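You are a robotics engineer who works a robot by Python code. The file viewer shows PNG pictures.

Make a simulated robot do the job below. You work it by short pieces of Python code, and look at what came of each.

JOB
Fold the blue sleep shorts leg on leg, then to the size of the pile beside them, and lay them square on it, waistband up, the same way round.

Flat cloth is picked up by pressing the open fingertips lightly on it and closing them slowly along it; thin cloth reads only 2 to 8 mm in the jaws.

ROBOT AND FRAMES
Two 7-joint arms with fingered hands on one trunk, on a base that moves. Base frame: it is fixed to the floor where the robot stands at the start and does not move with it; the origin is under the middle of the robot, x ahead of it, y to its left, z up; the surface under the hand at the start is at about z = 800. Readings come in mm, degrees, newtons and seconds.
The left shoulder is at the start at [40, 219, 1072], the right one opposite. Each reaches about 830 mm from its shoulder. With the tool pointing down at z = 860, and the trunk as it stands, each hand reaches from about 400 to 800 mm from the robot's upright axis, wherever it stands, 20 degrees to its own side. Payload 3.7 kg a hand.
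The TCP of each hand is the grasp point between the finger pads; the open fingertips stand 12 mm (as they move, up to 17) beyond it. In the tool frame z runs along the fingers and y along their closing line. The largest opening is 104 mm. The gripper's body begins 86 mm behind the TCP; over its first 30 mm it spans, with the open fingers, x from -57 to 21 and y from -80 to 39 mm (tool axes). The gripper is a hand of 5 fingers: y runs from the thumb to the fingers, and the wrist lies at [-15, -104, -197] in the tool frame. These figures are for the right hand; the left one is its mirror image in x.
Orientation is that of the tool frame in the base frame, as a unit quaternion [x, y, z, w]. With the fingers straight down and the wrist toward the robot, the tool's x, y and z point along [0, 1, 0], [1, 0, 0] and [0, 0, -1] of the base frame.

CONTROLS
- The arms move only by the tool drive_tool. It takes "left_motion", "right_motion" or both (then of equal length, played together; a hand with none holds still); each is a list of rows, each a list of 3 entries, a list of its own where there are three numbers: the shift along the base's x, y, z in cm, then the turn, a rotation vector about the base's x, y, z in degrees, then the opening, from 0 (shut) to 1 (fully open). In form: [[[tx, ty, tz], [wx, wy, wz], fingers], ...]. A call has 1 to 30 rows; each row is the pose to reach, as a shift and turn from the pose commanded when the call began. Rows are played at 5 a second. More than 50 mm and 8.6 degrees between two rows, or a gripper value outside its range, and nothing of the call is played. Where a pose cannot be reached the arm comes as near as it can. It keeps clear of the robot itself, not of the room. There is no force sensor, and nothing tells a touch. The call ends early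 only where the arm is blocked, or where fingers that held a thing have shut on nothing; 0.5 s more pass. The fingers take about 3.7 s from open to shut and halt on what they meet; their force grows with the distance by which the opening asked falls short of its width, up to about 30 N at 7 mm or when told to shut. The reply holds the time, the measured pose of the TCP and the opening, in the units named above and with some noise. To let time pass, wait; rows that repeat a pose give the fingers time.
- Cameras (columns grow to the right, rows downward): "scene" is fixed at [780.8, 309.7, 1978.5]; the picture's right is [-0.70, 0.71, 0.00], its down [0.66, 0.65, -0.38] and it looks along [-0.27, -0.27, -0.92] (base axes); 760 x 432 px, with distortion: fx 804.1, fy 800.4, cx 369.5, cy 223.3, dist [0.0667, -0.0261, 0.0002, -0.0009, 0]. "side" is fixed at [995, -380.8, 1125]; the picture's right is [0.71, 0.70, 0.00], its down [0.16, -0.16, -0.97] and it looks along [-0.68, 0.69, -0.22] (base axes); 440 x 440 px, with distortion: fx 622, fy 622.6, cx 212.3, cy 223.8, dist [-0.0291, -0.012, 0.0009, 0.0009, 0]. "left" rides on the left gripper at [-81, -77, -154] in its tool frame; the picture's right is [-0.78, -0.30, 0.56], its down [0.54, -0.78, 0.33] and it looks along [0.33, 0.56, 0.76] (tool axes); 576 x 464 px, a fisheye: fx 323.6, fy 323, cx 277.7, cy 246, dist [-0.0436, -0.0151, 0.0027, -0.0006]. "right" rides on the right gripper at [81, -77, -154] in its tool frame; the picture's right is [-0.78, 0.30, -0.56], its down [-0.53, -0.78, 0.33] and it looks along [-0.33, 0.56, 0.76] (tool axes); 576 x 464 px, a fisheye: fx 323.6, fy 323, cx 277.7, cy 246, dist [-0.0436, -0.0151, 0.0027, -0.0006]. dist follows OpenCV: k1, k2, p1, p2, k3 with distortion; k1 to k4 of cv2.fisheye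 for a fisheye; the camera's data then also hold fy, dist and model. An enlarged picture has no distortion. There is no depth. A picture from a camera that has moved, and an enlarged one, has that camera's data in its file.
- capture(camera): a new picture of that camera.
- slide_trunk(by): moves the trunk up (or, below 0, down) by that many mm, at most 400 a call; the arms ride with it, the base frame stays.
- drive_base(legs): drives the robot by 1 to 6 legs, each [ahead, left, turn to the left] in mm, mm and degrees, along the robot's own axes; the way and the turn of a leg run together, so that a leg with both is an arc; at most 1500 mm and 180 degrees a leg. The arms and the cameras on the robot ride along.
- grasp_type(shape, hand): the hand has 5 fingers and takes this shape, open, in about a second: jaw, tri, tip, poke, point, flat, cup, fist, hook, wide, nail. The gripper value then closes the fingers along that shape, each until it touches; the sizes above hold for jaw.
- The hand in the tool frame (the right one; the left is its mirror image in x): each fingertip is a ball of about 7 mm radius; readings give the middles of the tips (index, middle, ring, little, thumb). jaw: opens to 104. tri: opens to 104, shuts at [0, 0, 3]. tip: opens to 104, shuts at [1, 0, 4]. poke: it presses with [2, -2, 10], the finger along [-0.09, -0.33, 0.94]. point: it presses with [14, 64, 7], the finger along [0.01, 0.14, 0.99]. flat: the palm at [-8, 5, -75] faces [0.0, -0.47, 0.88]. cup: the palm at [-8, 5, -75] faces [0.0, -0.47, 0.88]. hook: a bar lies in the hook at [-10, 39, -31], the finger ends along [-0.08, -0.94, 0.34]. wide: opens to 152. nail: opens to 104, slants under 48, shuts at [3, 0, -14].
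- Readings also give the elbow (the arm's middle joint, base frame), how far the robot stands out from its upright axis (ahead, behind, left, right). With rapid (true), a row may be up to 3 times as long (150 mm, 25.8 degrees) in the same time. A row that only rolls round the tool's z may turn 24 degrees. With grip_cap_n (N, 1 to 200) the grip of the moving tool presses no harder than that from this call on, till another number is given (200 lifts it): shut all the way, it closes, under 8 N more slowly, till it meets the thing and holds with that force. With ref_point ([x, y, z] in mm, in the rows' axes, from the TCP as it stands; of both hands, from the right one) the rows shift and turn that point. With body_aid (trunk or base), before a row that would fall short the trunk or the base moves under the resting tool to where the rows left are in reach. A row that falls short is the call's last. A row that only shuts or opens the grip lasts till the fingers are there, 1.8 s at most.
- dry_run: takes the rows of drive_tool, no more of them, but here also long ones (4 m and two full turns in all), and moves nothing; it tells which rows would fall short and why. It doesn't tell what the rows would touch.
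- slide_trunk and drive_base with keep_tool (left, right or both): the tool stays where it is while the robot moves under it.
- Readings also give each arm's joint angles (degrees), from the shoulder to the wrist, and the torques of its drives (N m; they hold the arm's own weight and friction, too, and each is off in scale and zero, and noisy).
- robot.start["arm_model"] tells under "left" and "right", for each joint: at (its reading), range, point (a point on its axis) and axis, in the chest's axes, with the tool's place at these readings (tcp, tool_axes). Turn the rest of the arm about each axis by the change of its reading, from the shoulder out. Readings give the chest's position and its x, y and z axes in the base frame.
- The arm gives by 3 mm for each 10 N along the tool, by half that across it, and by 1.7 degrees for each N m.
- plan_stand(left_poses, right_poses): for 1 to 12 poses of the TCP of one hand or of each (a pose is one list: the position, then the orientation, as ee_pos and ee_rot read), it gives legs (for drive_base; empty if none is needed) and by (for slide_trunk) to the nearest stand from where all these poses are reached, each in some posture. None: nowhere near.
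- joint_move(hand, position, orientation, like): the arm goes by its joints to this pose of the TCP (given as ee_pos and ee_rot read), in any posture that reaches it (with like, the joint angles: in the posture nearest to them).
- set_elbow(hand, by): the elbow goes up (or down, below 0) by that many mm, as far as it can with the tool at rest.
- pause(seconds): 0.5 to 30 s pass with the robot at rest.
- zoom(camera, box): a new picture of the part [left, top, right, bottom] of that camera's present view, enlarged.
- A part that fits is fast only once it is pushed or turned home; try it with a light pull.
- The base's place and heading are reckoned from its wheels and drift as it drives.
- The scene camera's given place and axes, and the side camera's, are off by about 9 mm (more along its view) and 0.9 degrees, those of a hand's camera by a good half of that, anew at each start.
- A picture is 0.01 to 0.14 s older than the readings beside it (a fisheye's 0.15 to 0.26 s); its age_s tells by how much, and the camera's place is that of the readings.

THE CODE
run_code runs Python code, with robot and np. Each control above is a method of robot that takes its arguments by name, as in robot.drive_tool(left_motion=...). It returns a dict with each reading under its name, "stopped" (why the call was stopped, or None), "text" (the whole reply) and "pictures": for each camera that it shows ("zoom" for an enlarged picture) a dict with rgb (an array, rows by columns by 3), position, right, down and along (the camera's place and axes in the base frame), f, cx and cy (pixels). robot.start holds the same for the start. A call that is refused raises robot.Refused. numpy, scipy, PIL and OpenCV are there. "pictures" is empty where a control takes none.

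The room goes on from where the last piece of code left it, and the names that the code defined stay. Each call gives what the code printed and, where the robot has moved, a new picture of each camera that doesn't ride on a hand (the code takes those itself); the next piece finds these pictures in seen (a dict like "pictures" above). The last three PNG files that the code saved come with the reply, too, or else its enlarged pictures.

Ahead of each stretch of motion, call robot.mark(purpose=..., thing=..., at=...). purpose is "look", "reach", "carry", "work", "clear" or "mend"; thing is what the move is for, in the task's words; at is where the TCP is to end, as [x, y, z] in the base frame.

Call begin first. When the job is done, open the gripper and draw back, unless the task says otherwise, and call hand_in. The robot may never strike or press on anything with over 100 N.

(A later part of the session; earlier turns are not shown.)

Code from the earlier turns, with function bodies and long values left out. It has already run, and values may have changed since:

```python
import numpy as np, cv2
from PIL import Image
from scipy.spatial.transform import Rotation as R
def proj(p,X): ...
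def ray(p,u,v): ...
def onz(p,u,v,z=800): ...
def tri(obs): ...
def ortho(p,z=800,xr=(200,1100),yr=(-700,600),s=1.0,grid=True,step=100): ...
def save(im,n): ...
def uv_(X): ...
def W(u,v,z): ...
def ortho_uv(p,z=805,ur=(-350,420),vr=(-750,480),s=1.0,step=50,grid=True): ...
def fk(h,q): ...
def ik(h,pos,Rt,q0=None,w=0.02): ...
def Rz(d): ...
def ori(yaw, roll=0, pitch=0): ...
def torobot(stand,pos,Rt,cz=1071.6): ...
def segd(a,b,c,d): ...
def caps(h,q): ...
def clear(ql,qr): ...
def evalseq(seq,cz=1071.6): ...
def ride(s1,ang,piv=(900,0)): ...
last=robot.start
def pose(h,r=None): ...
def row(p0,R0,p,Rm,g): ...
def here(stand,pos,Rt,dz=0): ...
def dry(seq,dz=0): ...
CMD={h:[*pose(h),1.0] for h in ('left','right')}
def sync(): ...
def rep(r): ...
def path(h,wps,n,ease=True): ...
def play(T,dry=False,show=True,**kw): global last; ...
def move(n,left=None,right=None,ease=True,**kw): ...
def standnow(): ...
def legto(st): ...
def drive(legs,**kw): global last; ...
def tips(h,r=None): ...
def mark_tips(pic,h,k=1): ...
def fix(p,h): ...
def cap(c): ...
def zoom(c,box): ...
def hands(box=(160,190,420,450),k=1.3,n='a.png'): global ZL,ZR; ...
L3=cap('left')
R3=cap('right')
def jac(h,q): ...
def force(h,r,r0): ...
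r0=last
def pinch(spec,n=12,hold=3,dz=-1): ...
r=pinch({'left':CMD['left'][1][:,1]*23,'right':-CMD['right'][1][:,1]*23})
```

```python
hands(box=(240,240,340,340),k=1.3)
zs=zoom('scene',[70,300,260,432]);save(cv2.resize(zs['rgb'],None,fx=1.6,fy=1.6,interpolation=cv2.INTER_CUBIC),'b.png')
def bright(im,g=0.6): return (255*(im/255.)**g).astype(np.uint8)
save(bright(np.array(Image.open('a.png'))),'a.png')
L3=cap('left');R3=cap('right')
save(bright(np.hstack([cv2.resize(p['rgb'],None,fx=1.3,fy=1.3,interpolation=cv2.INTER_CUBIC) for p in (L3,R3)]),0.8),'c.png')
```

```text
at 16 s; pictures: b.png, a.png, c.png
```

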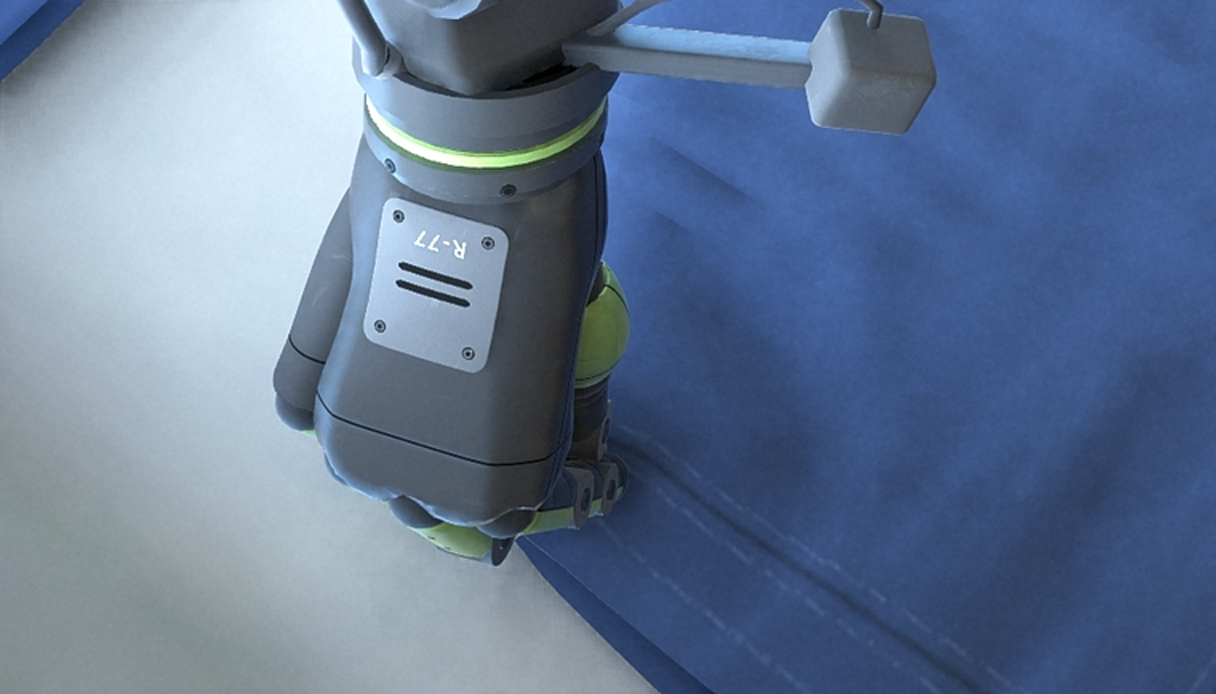

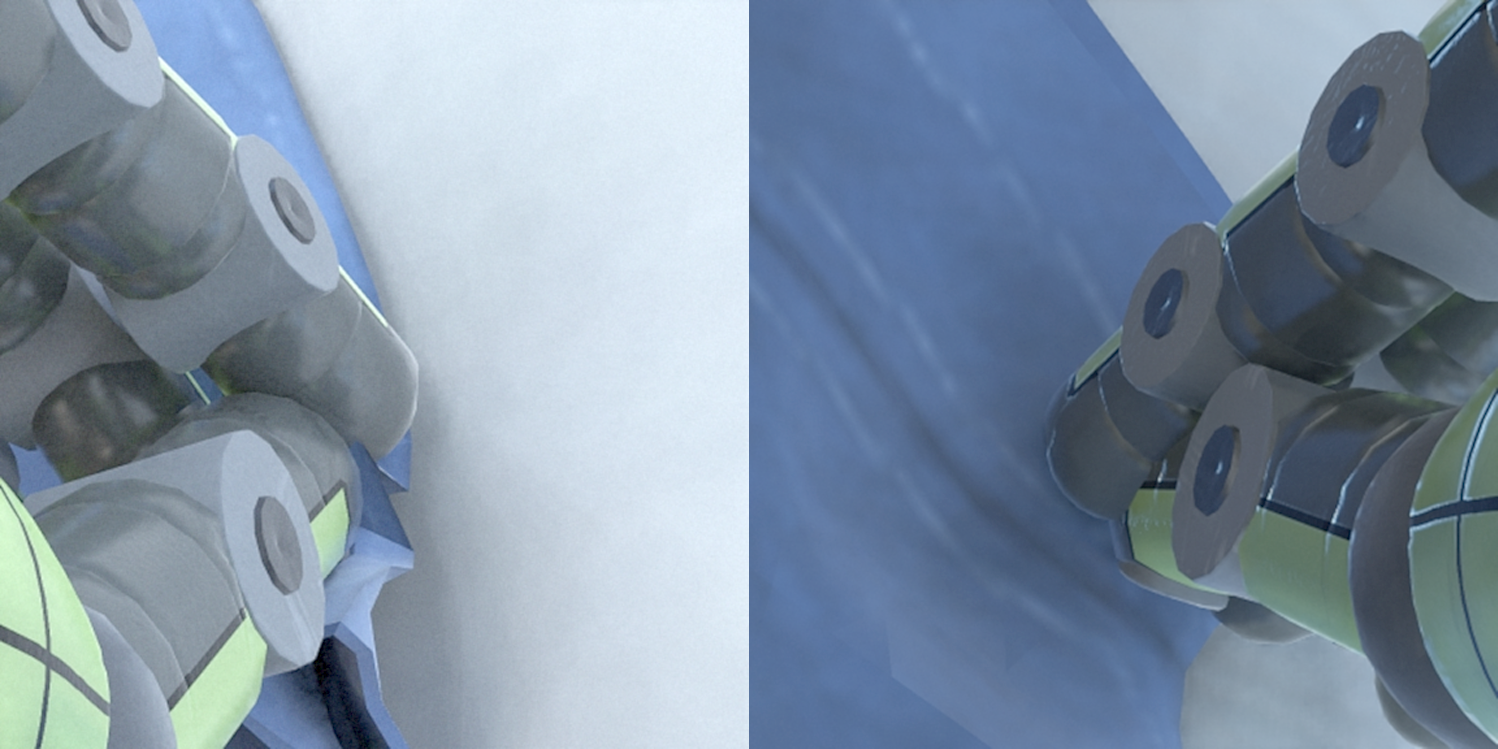

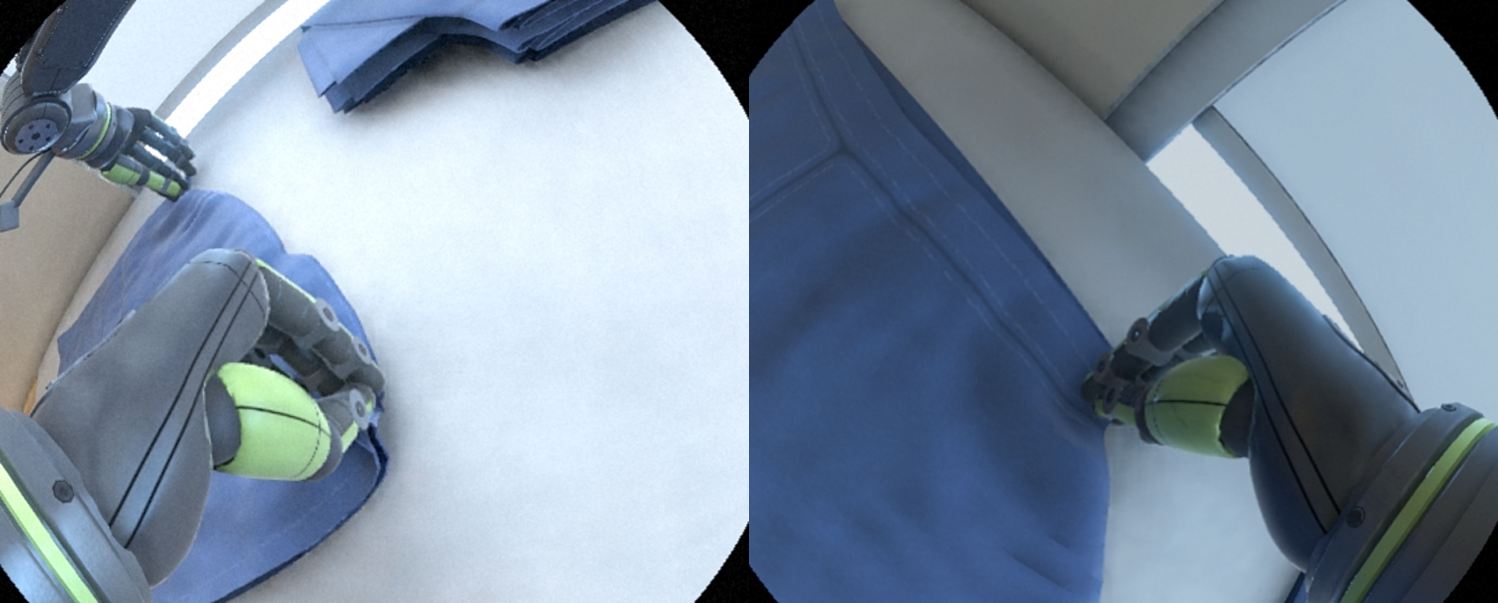

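```python
robot.mark(purpose='mend',thing='blue sleep shorts, waistband corner',at=W(247,-182,810).tolist())
r=move(10,left=[(W(-124,-292,835),ori(-5),0.0)],right=[(W(246,-182,810.5),ori(15),0.62)],ease=False)
print([force(h,r,r0).round(1) for h in ('left','right')],r['left_fingertips'],r['right_fingertips'])
hands(); save(bright(np.array(Image.open('a.png')),0.75),'a.png')
```

```text
t 18.3 stopped None
left uv [-122.9 -293.6  834.5] err [ 1.4 -1.3 -0.5] aerr 0.4 w 2.4 elb [-267.   20. 1001.] q [ 77.  -1. -89. 118.  42. -90.  78.] tq [11.62, -1.57, 6.27, 0.55, -0.89, 0.26, 0.04]
right uv [ 246.9 -182.7  811. ] err [ 1.  -0.5  0.5] aerr 0.3 w 55.4 elb [  12. -484. 1041.] q [ 83.  34. -90.  68.  54. -63.  61.] tq [14.97, -0.06, 4.55, 0.52, -0.72, 0.39, -0.07]
[array([-0.7,  0.8,  0.5]), array([-1.5, -0.1,  2.7])] [[-9.3, 10.2, 4.5], [12.0, 10.1, 4.3], [26.8, 4.2, 0.1], [42.4, 5.6, -10.9], [-0.6, 3.9, -1.2]] [[6.2, 38.3, 3.9], [-11.1, 37.5, 3.9], [-27.0, 38.6, 0.4], [-42.1, 40.2, -11.4], [0.0, -36.9, 2.8]]
at 18 s; pictures: scene, side, a.png
```

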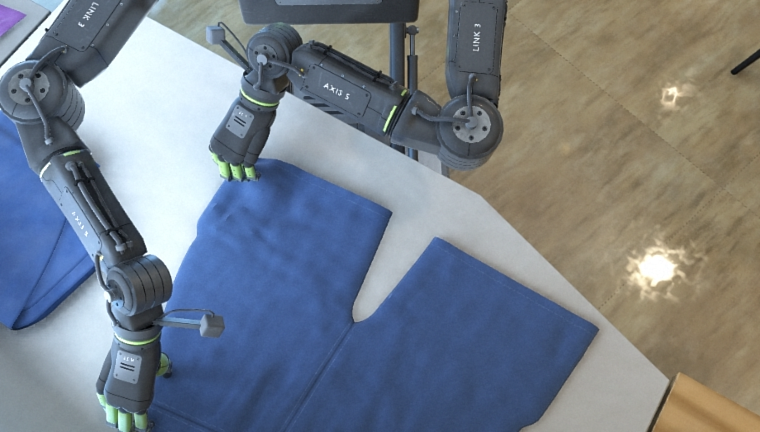

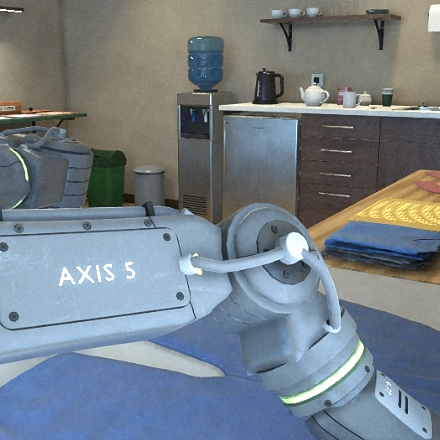

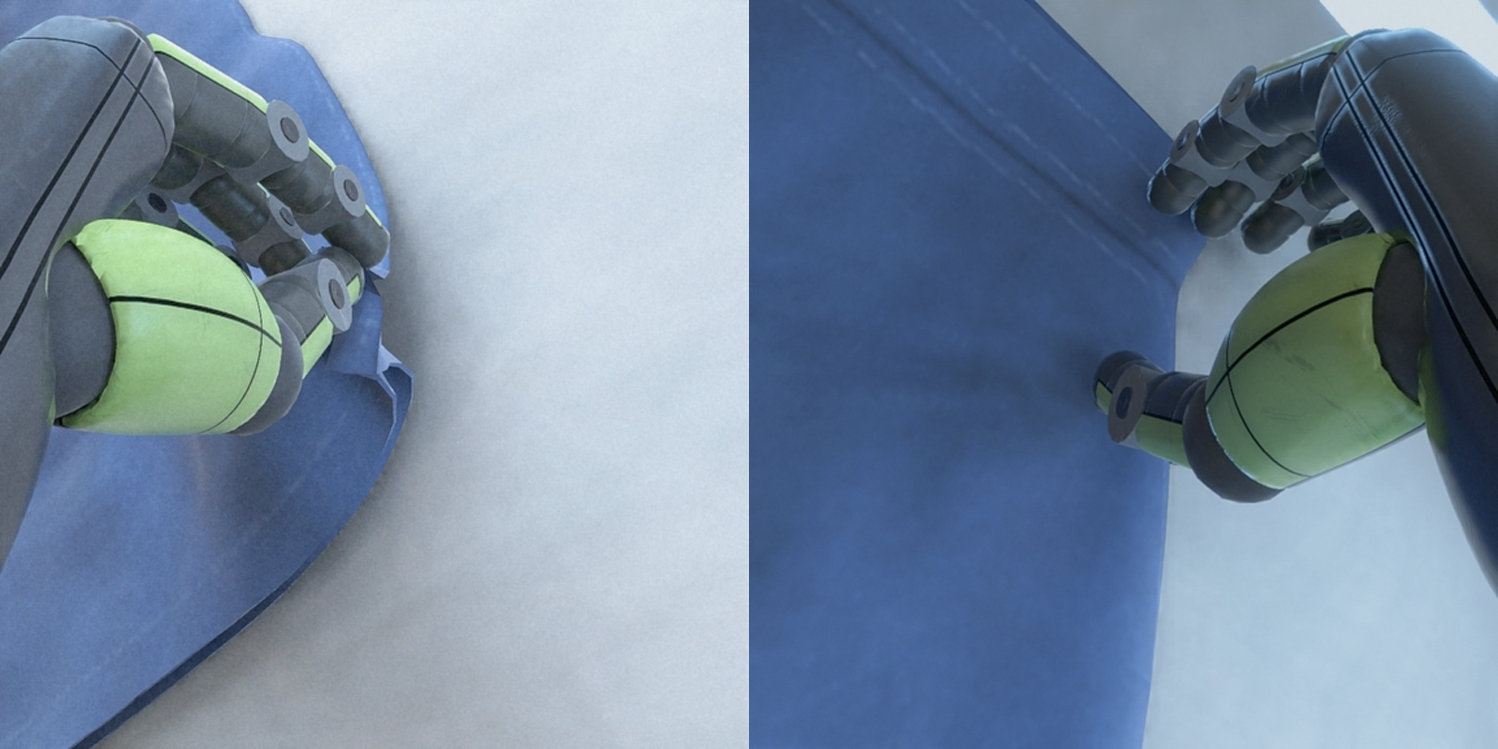

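```python
r=move(2,right=[(W(246,-182,808.5),ori(15,0,1.5),0.62)],ease=False)
print([force(h,r,r0).round(1) for h in ('left','right')],r['left_fingertips'],r['right_fingertips'])
print(np.array([uv_(x) for x in tips('right')]))
hands(); save(bright(np.array(Image.open('a.png')),0.75),'a.png')
```

```text
t 19.3 stopped None
left uv [-122.6 -293.3  834. ] err [ 1.7 -1.  -1. ] aerr 0.4 w 2.4 elb [-267.   20. 1000.] q [ 77.  -1. -89. 118.  42. -90.  78.] tq [11.41, -2.15, 6.56, 1.37, -0.9, 0.03, 0.15]
right uv [ 248.4 -182.   809.9] err [2.3 0.6 1.4] aerr 0.2 w 40.8 elb [  12. -485. 1040.] q [ 83.  35. -90.  69.  52. -62.  62.] tq [13.53, 0.61, 3.91, 1.74, -0.3, 0.06, -0.03]
[array([ 0.5, -0.6, -1.5]), array([ 1.5, -0.3,  3.5])] [[-9.3, 10.2, 4.5], [12.0, 10.1, 4.3], [26.8, 4.2, 0.1], [42.4, 5.6, -10.9], [-0.6, 3.9, -1.2]] [[4.0, 29.0, 4.0], [-11.6, 30.0, 3.0], [-27.0, 30.5, -0.4], [-42.6, 32.0, -13.2], [1.2, -14.7, -0.3]]
[[ 275.5 -170.6  806.6]
 [ 280.4 -185.4  807.6]
 [ 284.8 -200.2  811. ]
 [ 289.9 -215.   823.7]
 [ 233.9 -184.6  809.9]]
at 19 s; pictures: scene, side, a.png
```

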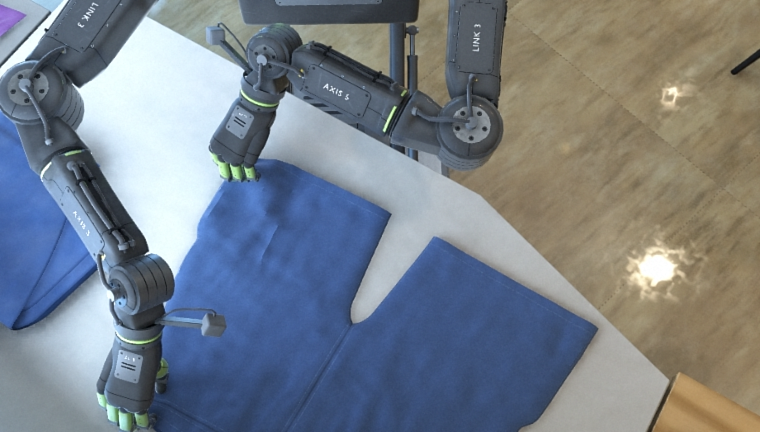

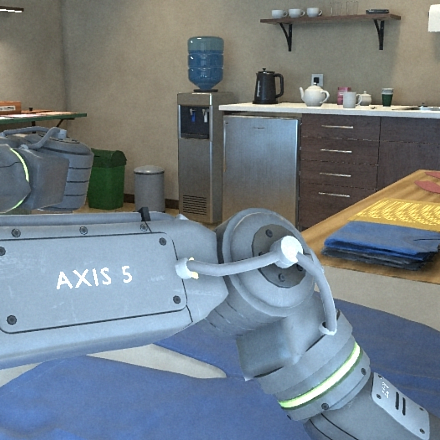

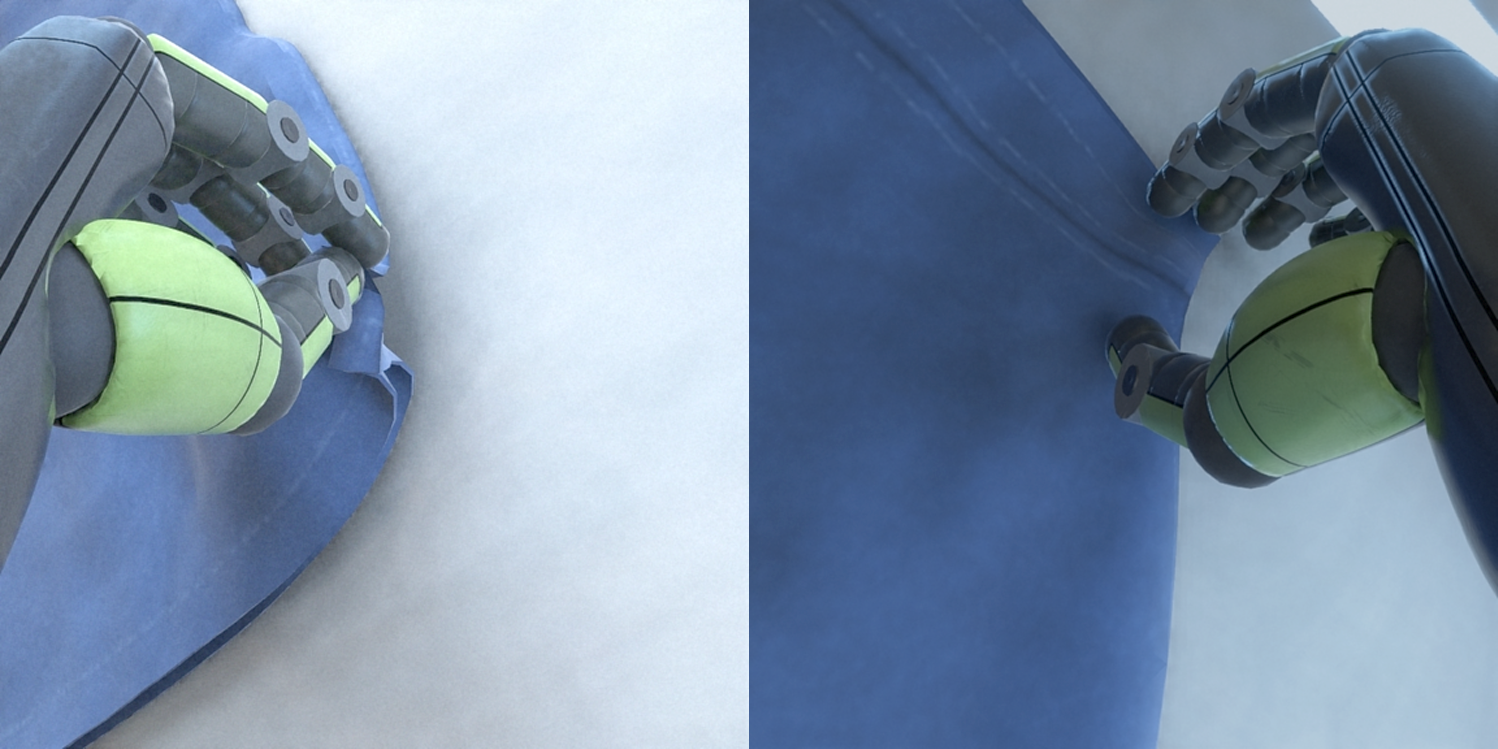

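```python
zr=zoom('right',[190,230,330,370]); save(bright(cv2.resize(zr['rgb'],None,fx=1.8,fy=1.8,interpolation=cv2.INTER_CUBIC),0.6),'a.png')
r=robot.capture(camera='right'); print(r['text'][:1500])
R3=fix(r['pictures']['right'],'right'); S3=cap('scene')
save(ortho_uv(S3,ur=(-300,350),vr=(-450,400),s=1.4),'b.png')
save(bright(ortho_uv(R3,z=803,ur=(120,360),vr=(-300,60),s=3,step=20),0.7),'c.png')
```

```text
taken
at 20 s; pictures: a.png, b.png, c.png
```

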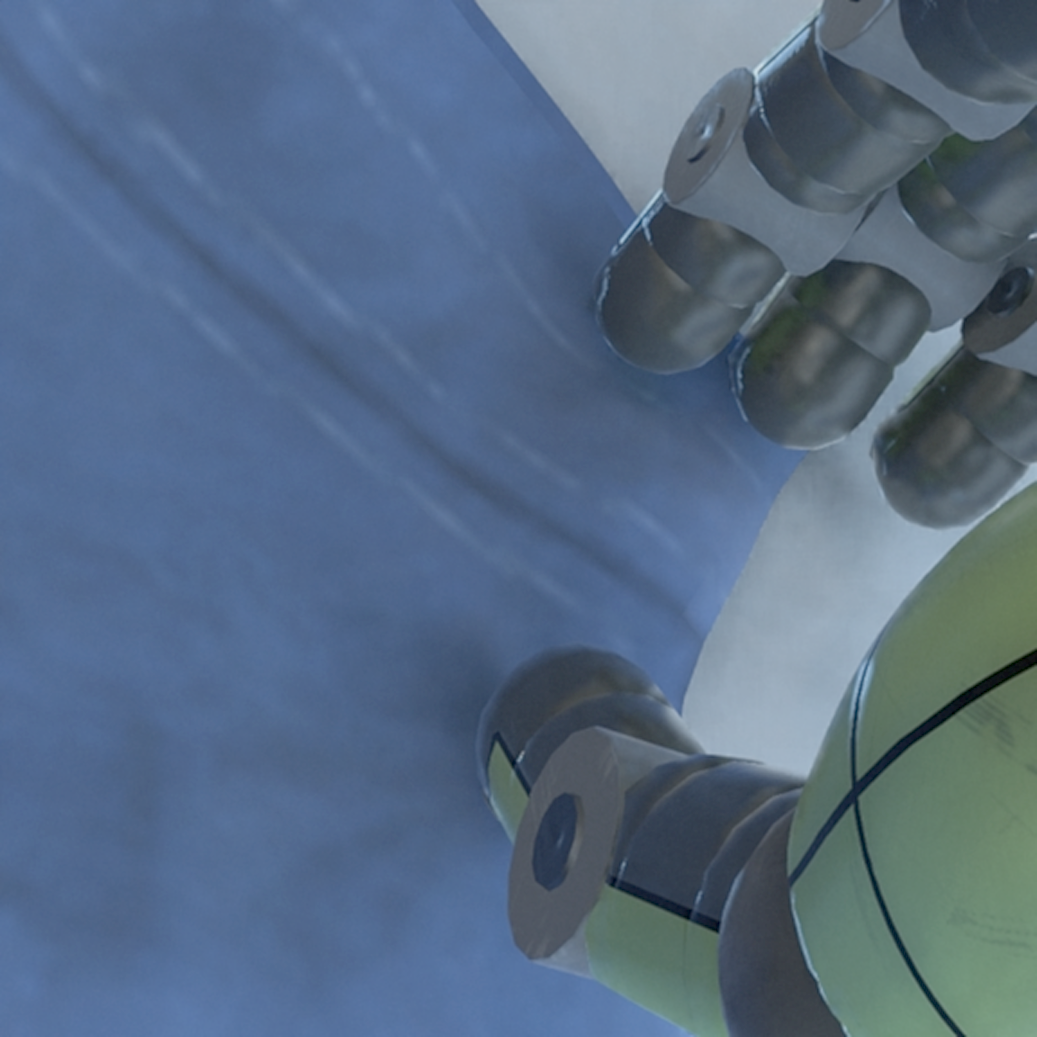

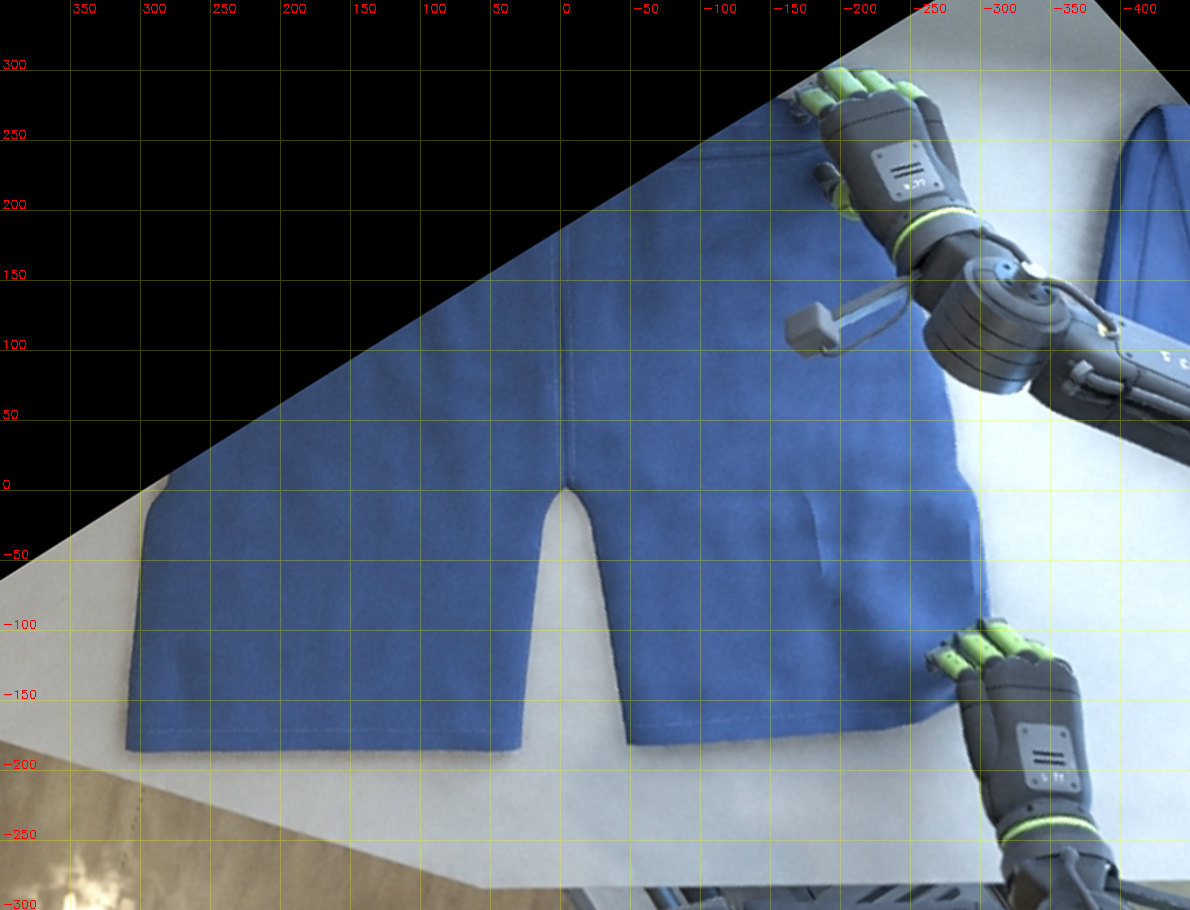

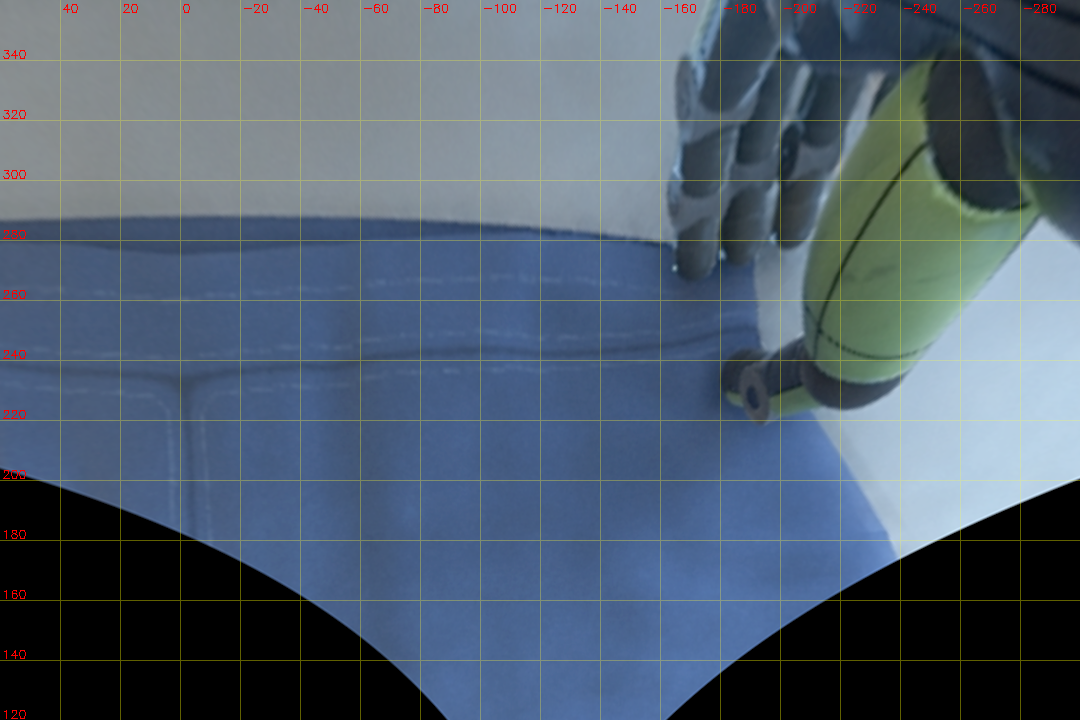

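```python
robot.mark(purpose='mend',thing='blue sleep shorts, pinch the waistband corner anew',at=W(236,-185,809).tolist())
CMD['right'][2]=0.5
r=pinch({'right':-CMD['right'][1][:,1]*10},n=10,hold=3,dz=0)
print([force(h,r,r0).round(1) for h in ('left','right')],r['left_fingertips'],r['right_fingertips'])
zr=zoom('right',[190,230,330,370]); save(bright(cv2.resize(zr['rgb'],None,fx=1.8,fy=1.8,interpolation=cv2.INTER_CUBIC),0.6),'a.png')
```

```text
t 23.2 stopped None
left uv [-123.1 -293.3  834.2] err [ 1.2 -1.1 -0.8] aerr 0.4 w 2.4 elb [-267.   19. 1000.] q [ 77.  -1. -89. 118.  42. -90.  78.] tq [11.95, -1.87, 7.11, 1.03, -0.86, 0.12, 0.06]
right uv [ 237.4 -184.7  811. ] err [1.1 0.1 2.8] aerr 0.3 w 8.4 elb [  12. -494. 1039.] q [ 83.  36. -90.  73.  51. -63.  65.] tq [12.36, 0.64, 3.36, 0.58, -0.17, -0.41, -0.15]
[array([ 0.4, -0.8, -2.5]), array([2.3, 0.7, 5.1])] [[-9.3, 10.2, 4.5], [12.0, 10.1, 4.3], [26.8, 4.2, 0.1], [42.4, 5.6, -10.9], [-0.6, 3.9, -1.2]] [[3.4, 14.9, 3.6], [-11.7, 11.4, 2.6], [-27.2, 7.6, -0.2], [-42.6, 9.8, -11.1], [1.0, 0.6, -1.1]]
at 23 s; pictures: scene, side, a.png
```

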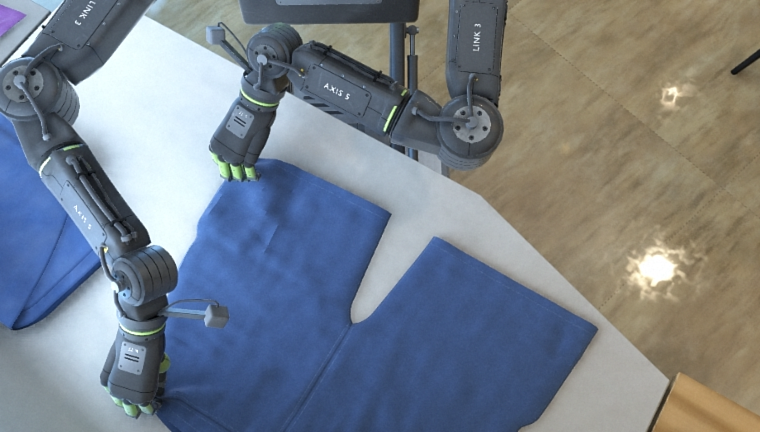

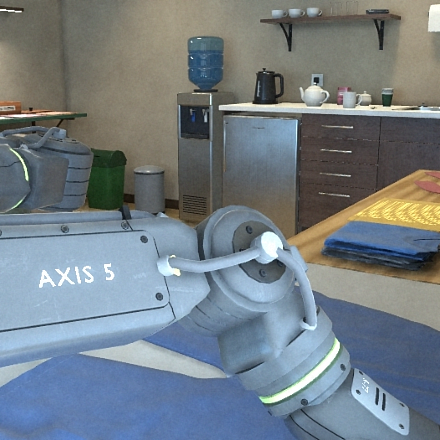

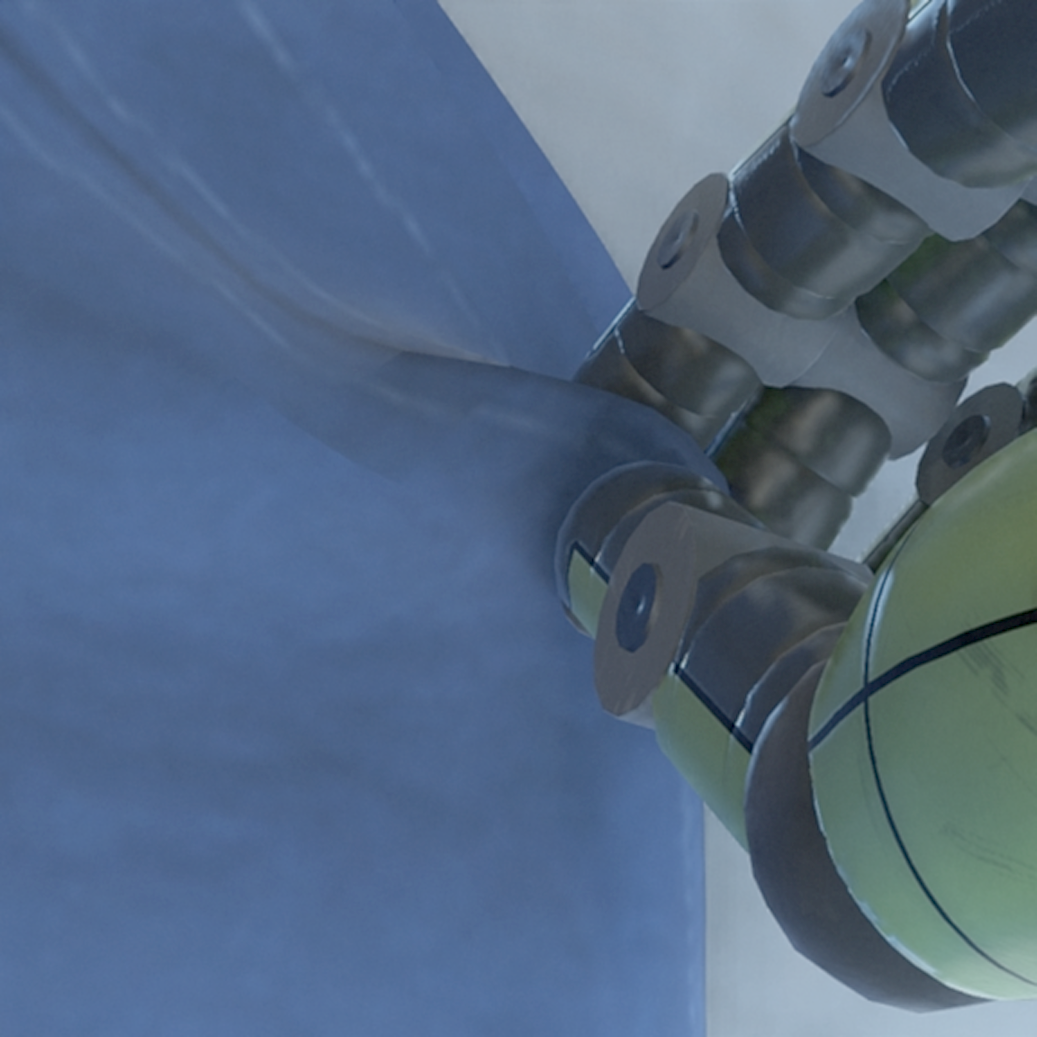

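```python
robot.mark(purpose='work',thing='blue sleep shorts, fold leg on leg',at=W(-140,-155,1005).tolist())
kw=dict(left=[(W(-133,-228,915),ori(-5,6),0),(W(-140,-155,1005),ori(-3,12),0)],right=[(W(245,-145,865),ori(17,0,4),0),(W(250,-98,922),ori(20,0,8),0)])
move(11,dry=True,**kw)
r=move(11,**kw)
def both(n='c.png',k=1.3,g=0.85):
    global LP,RP
    LP=cap('left');RP=cap('right')
    save(bright(np.hstack([cv2.resize(p['rgb'],None,fx=k,fy=k,interpolation=cv2.INTER_CUBIC) for p in (LP,RP)]),g),n)
both(); print(r['left_fingertips'],r['right_fingertips'])
```

```text
every row is in reach

t 25.9 stopped None
left uv [-137.8 -155.5 1004.3] err [ 2.3 -0.  -0.7] aerr 0.3 w 2.4 elb [-363.  139. 1067.] q [ 87.  26. -60. 124.  76. -87.  62.] tq [13.11, -0.47, 5.87, -0.97, -0.19, 0.38, 0.1]
right uv [250.6 -98.3 921.6] err [ 0.7 -0.2 -0.4] aerr 0.5 w 6.2 elb [   5. -422. 1085.] q [ 92.  24. -88.  59.  54. -66.  56.] tq [18.07, 0.21, 4.69, -0.28, -1.43, 0.64, -0.07]
[[-9.3, 10.2, 4.5], [12.0, 10.1, 4.3], [26.8, 4.2, 0.1], [42.4, 5.6, -10.9], [-0.2, 4.9, -2.4]] [[1.8, 15.3, 3.6], [-10.3, 11.1, 4.0], [-27.2, 6.4, 0.4], [-42.4, 9.0, -11.8], [-0.2, 1.1, -1.0]]
at 26 s; pictures: scene, side, c.png
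```

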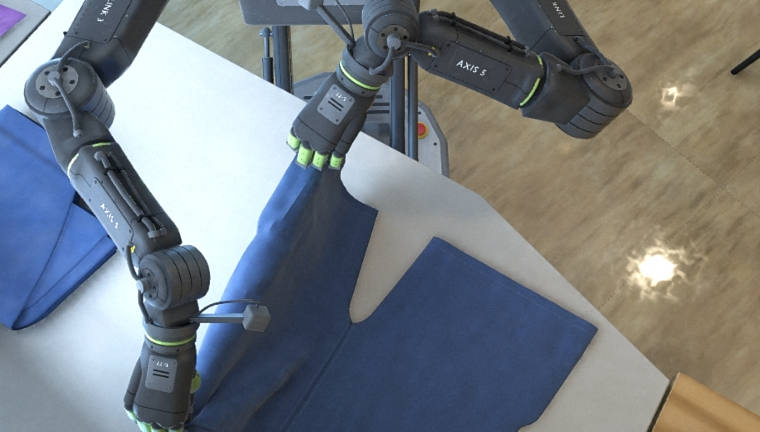

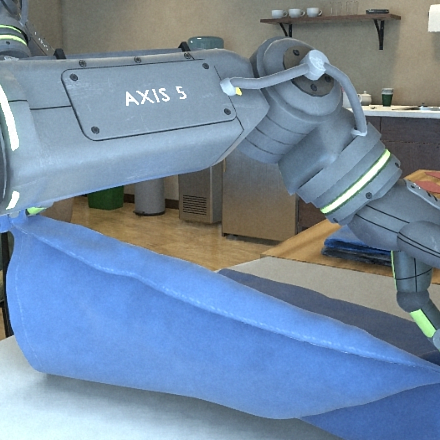

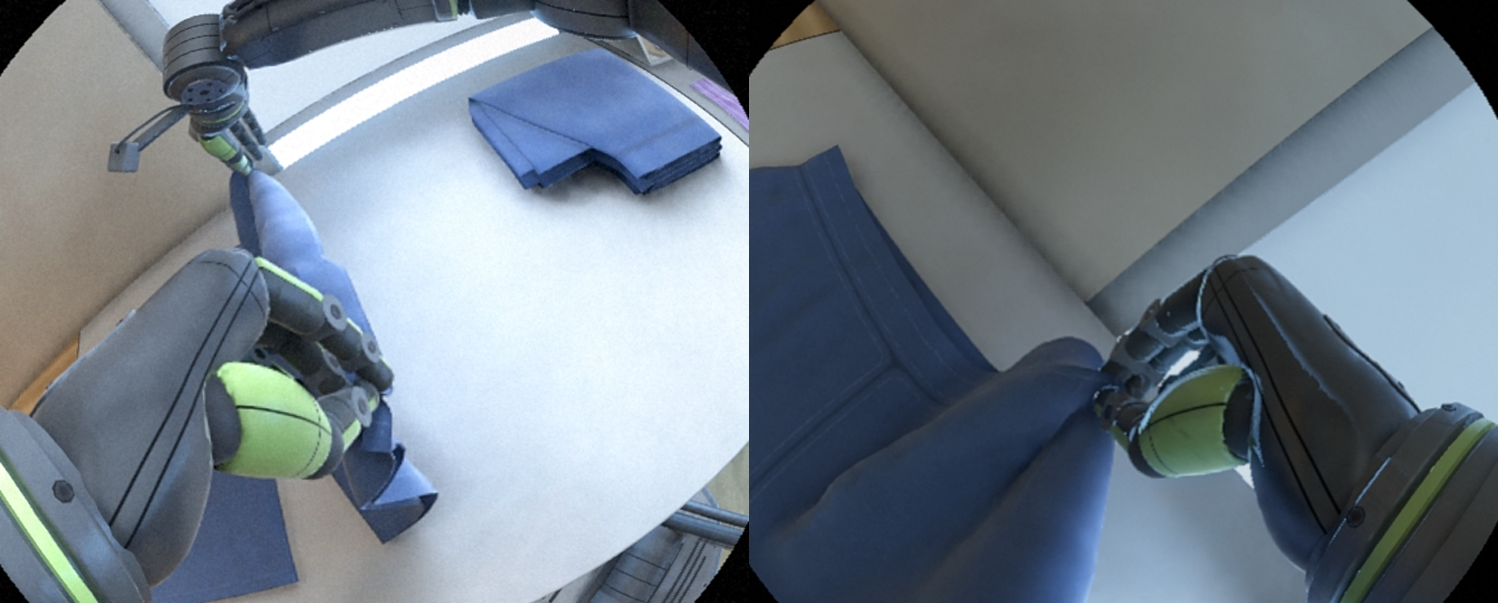

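```python
p,h=standnow(); sc=(*uv_(p)[:2],h-12.7)
s2=ride(sc,-17,(950,-50)); lg=legto(s2); print(sc,s2,lg)
robot.mark(purpose='work',thing='blue sleep shorts, fold leg on leg',at=W(-120,168,1005).tolist())
r=drive([lg]); both()
```

```text
(np.float64(-455.2), np.float64(-332.6), np.float64(32.761856695676926)) (-476, 91, np.float64(15.761856695676926)) [155.6116591545853, 396.1810513862064, -17.000000000000004]
t 29.0 stopped None
left uv [-122.5  168.7 1004.3] err [0. 0. 0.] aerr 0.0 w 2.4 elb [-255.  515. 1067.] q [ 87.  26. -60. 124.  76. -87.  62.] tq [12.27, -0.08, 6.21, -0.61, -0.26, 0.52, 0.11]
right uv [266.3 111.8 921.9] err [0. 0. 0.] aerr 0.0 w 6.2 elb [ -61. -130. 1085.] q [ 92.  24. -88.  59.  54. -65.  55.] tq [17.76, 0.57, 4.57, 0.36, -1.51, 0.59, 0.03]
stand [-479.3   93.6] 16.1 [79.9, 55.9, 28.5] [85.0, 55.4, 1071.3]
at 29 s; pictures: scene, side, c.png
```

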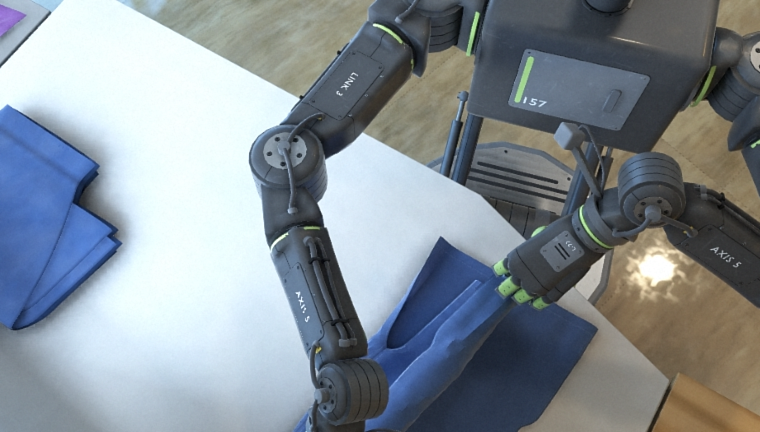

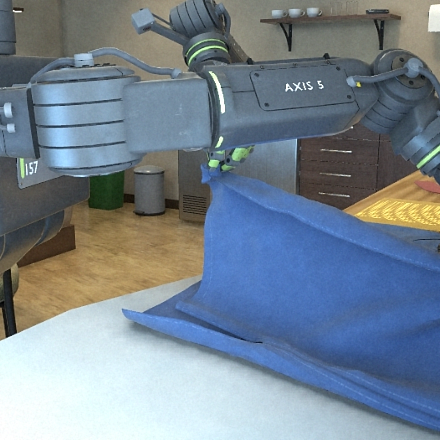

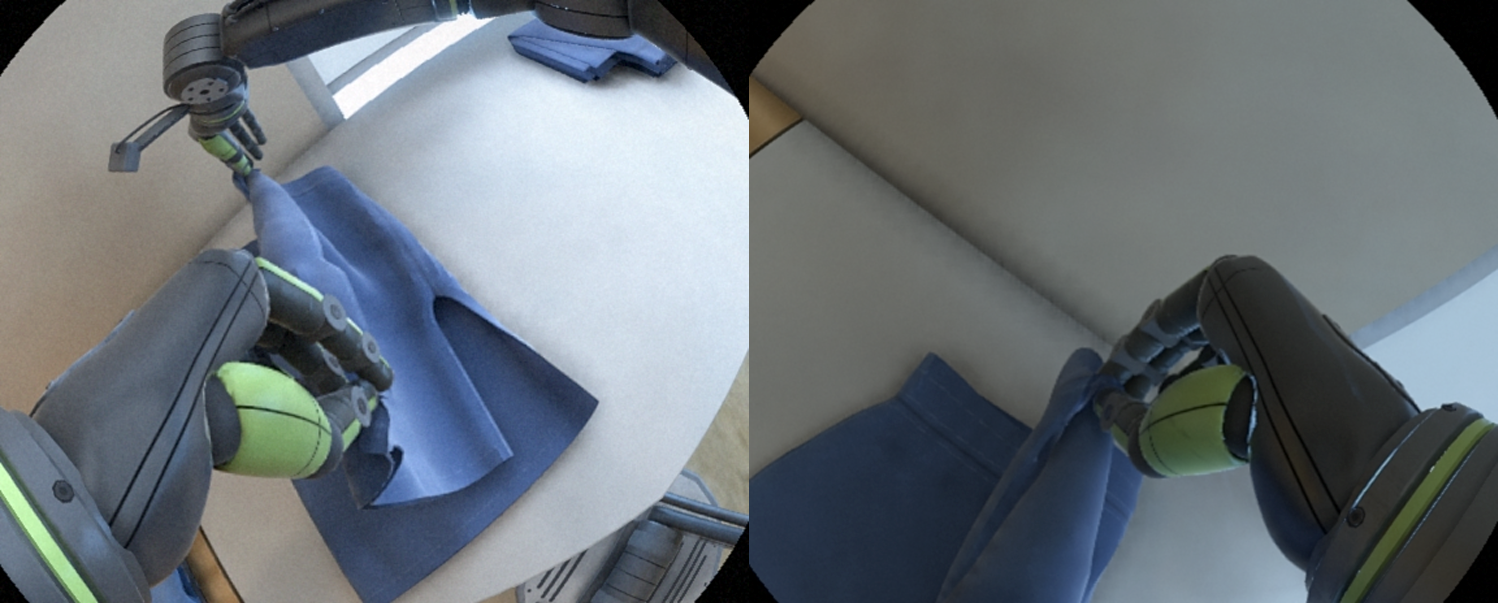

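```python
S4=cap('scene')
save(np.hstack([ortho_uv(S4,z=808,ur=(-300,350),vr=(-100,400),s=1.4),bright(ortho_uv(LP,z=808,ur=(-300,350),vr=(-100,400),s=1.4),0.8)]),'a.png')
zs=zoom('side',[100,140,440,440]);save(cv2.resize(zs['rgb'],None,fx=2.2,fy=2.2,interpolation=cv2.INTER_CUBIC),'b.png')
zs=zoom('scene',[280,200,620,432]);save(bright(cv2.resize(zs['rgb'],None,fx=1.8,fy=1.8,interpolation=cv2.INTER_CUBIC),0.8),'c.png')
print(uv_(onz(RP,(934-749)/1.3,352/1.3,804)),uv_(onz(RP,(897-749)/1.3,397/1.3,804)))
```

```text
[300.4 189.1 804. ] [257.1 193.5 804. ]
at 30 s; pictures: a.png, b.png, c.png
```

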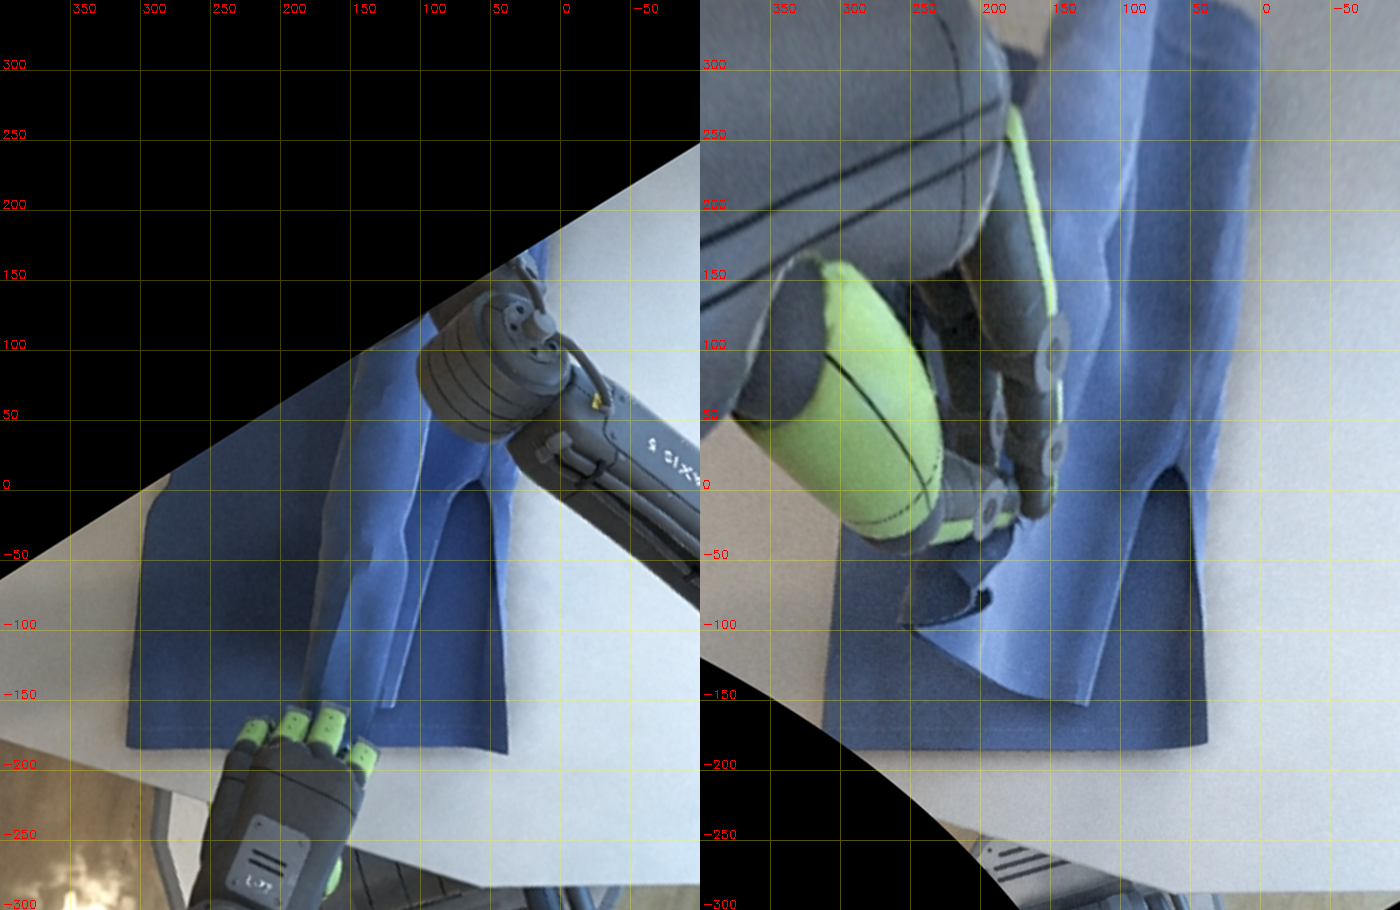

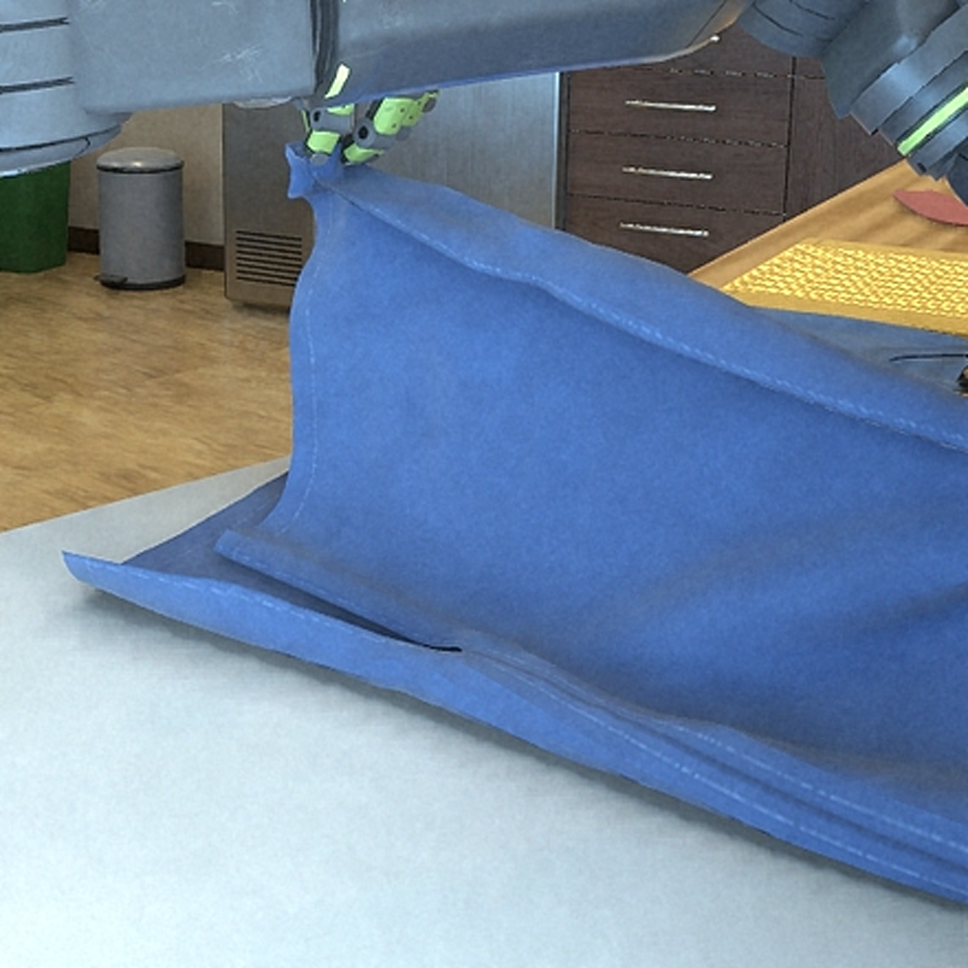

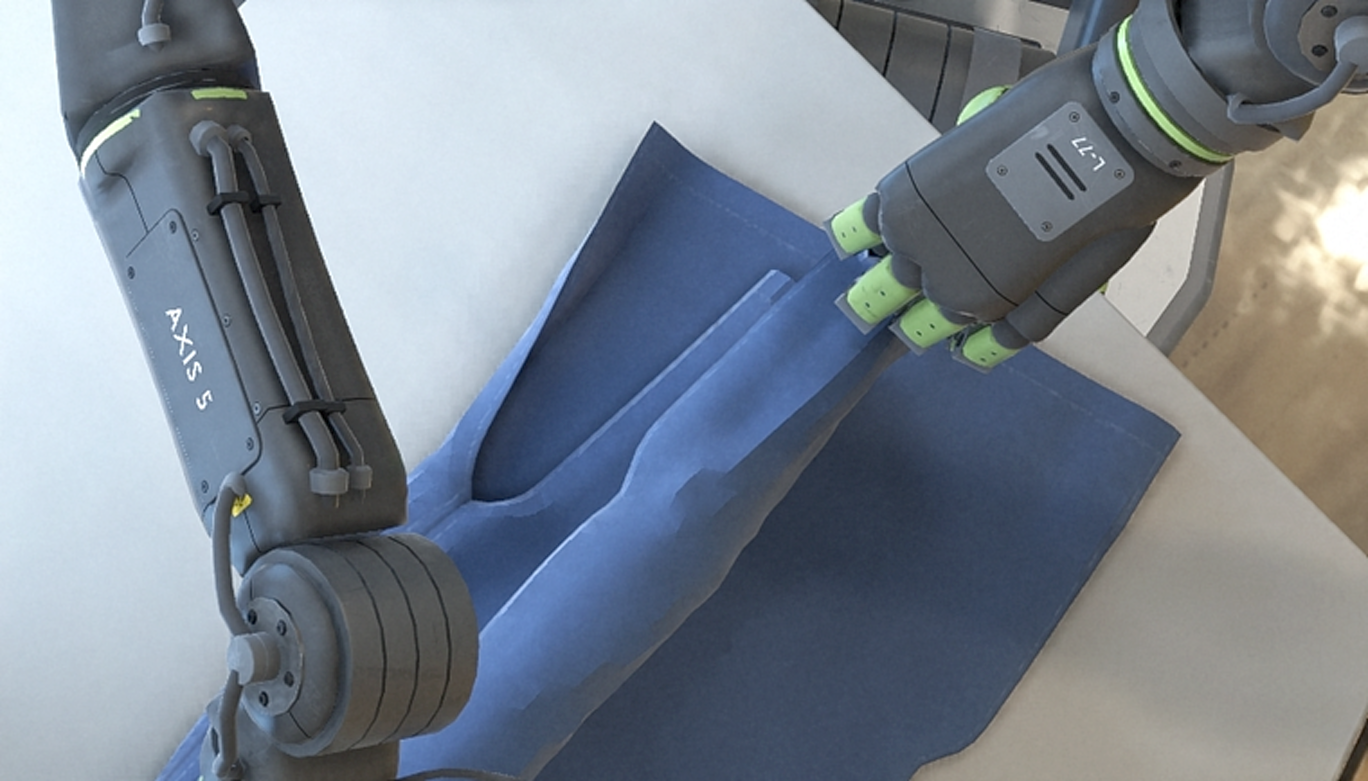

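```python
robot.mark(purpose='mend',thing='blue sleep shorts, bring the fold back to the middle seam',at=W(-140,-22,1078).tolist())
kw=dict(left=[(W(-132,70,1072),ori(-17,12),0),(W(-140,-22,1078),ori(-15,12),0)],right=[(W(262,42,968),ori(3,0,8),0),(W(259,-16,972),ori(3,0,8),0)])
r=move(11,dry=True,**kw)
if 'every row is in reach' in r['text']:
    r=move(11,**kw); both()
    zs=zoom('side',[100,100,440,440]);save(cv2.resize(zs['rgb'],None,fx=2.2,fy=2.2,interpolation=cv2.INTER_CUBIC),'b.png')
    S4=cap('scene')
    save(np.hstack([ortho_uv(S4,z=808,ur=(-300,350),vr=(-100,400),s=1.4),bright(ortho_uv(LP,z=808,ur=(-300,350),vr=(-100,400),s=1.4),0.8)]),'a.png')
```

```text
every row is in reach

t 32.7 stopped None
left uv [-138.7  -22.8 1077.4] err [ 1.4 -0.5 -0.6] aerr 0.2 w 2.2 elb [-210.  345. 1200.] q [113.  -6. -70. 103.  78. -86.  86.] tq [11.25, 1.35, 7.52, -1.81, -0.28, 0.48, 0.1]
right uv [258.4 -16.5 972.1] err [-0.5 -0.6  0.1] aerr 0.3 w 6.2 elb [ -87. -232. 1102.] q [ 96.  42. -85.  72.  60. -68.  47.] tq [15.55, -0.86, 5.46, -0.51, -1.39, 1.14, -0.03]
at 34 s; pictures: scene, side, c.png, b.png, a.png
```

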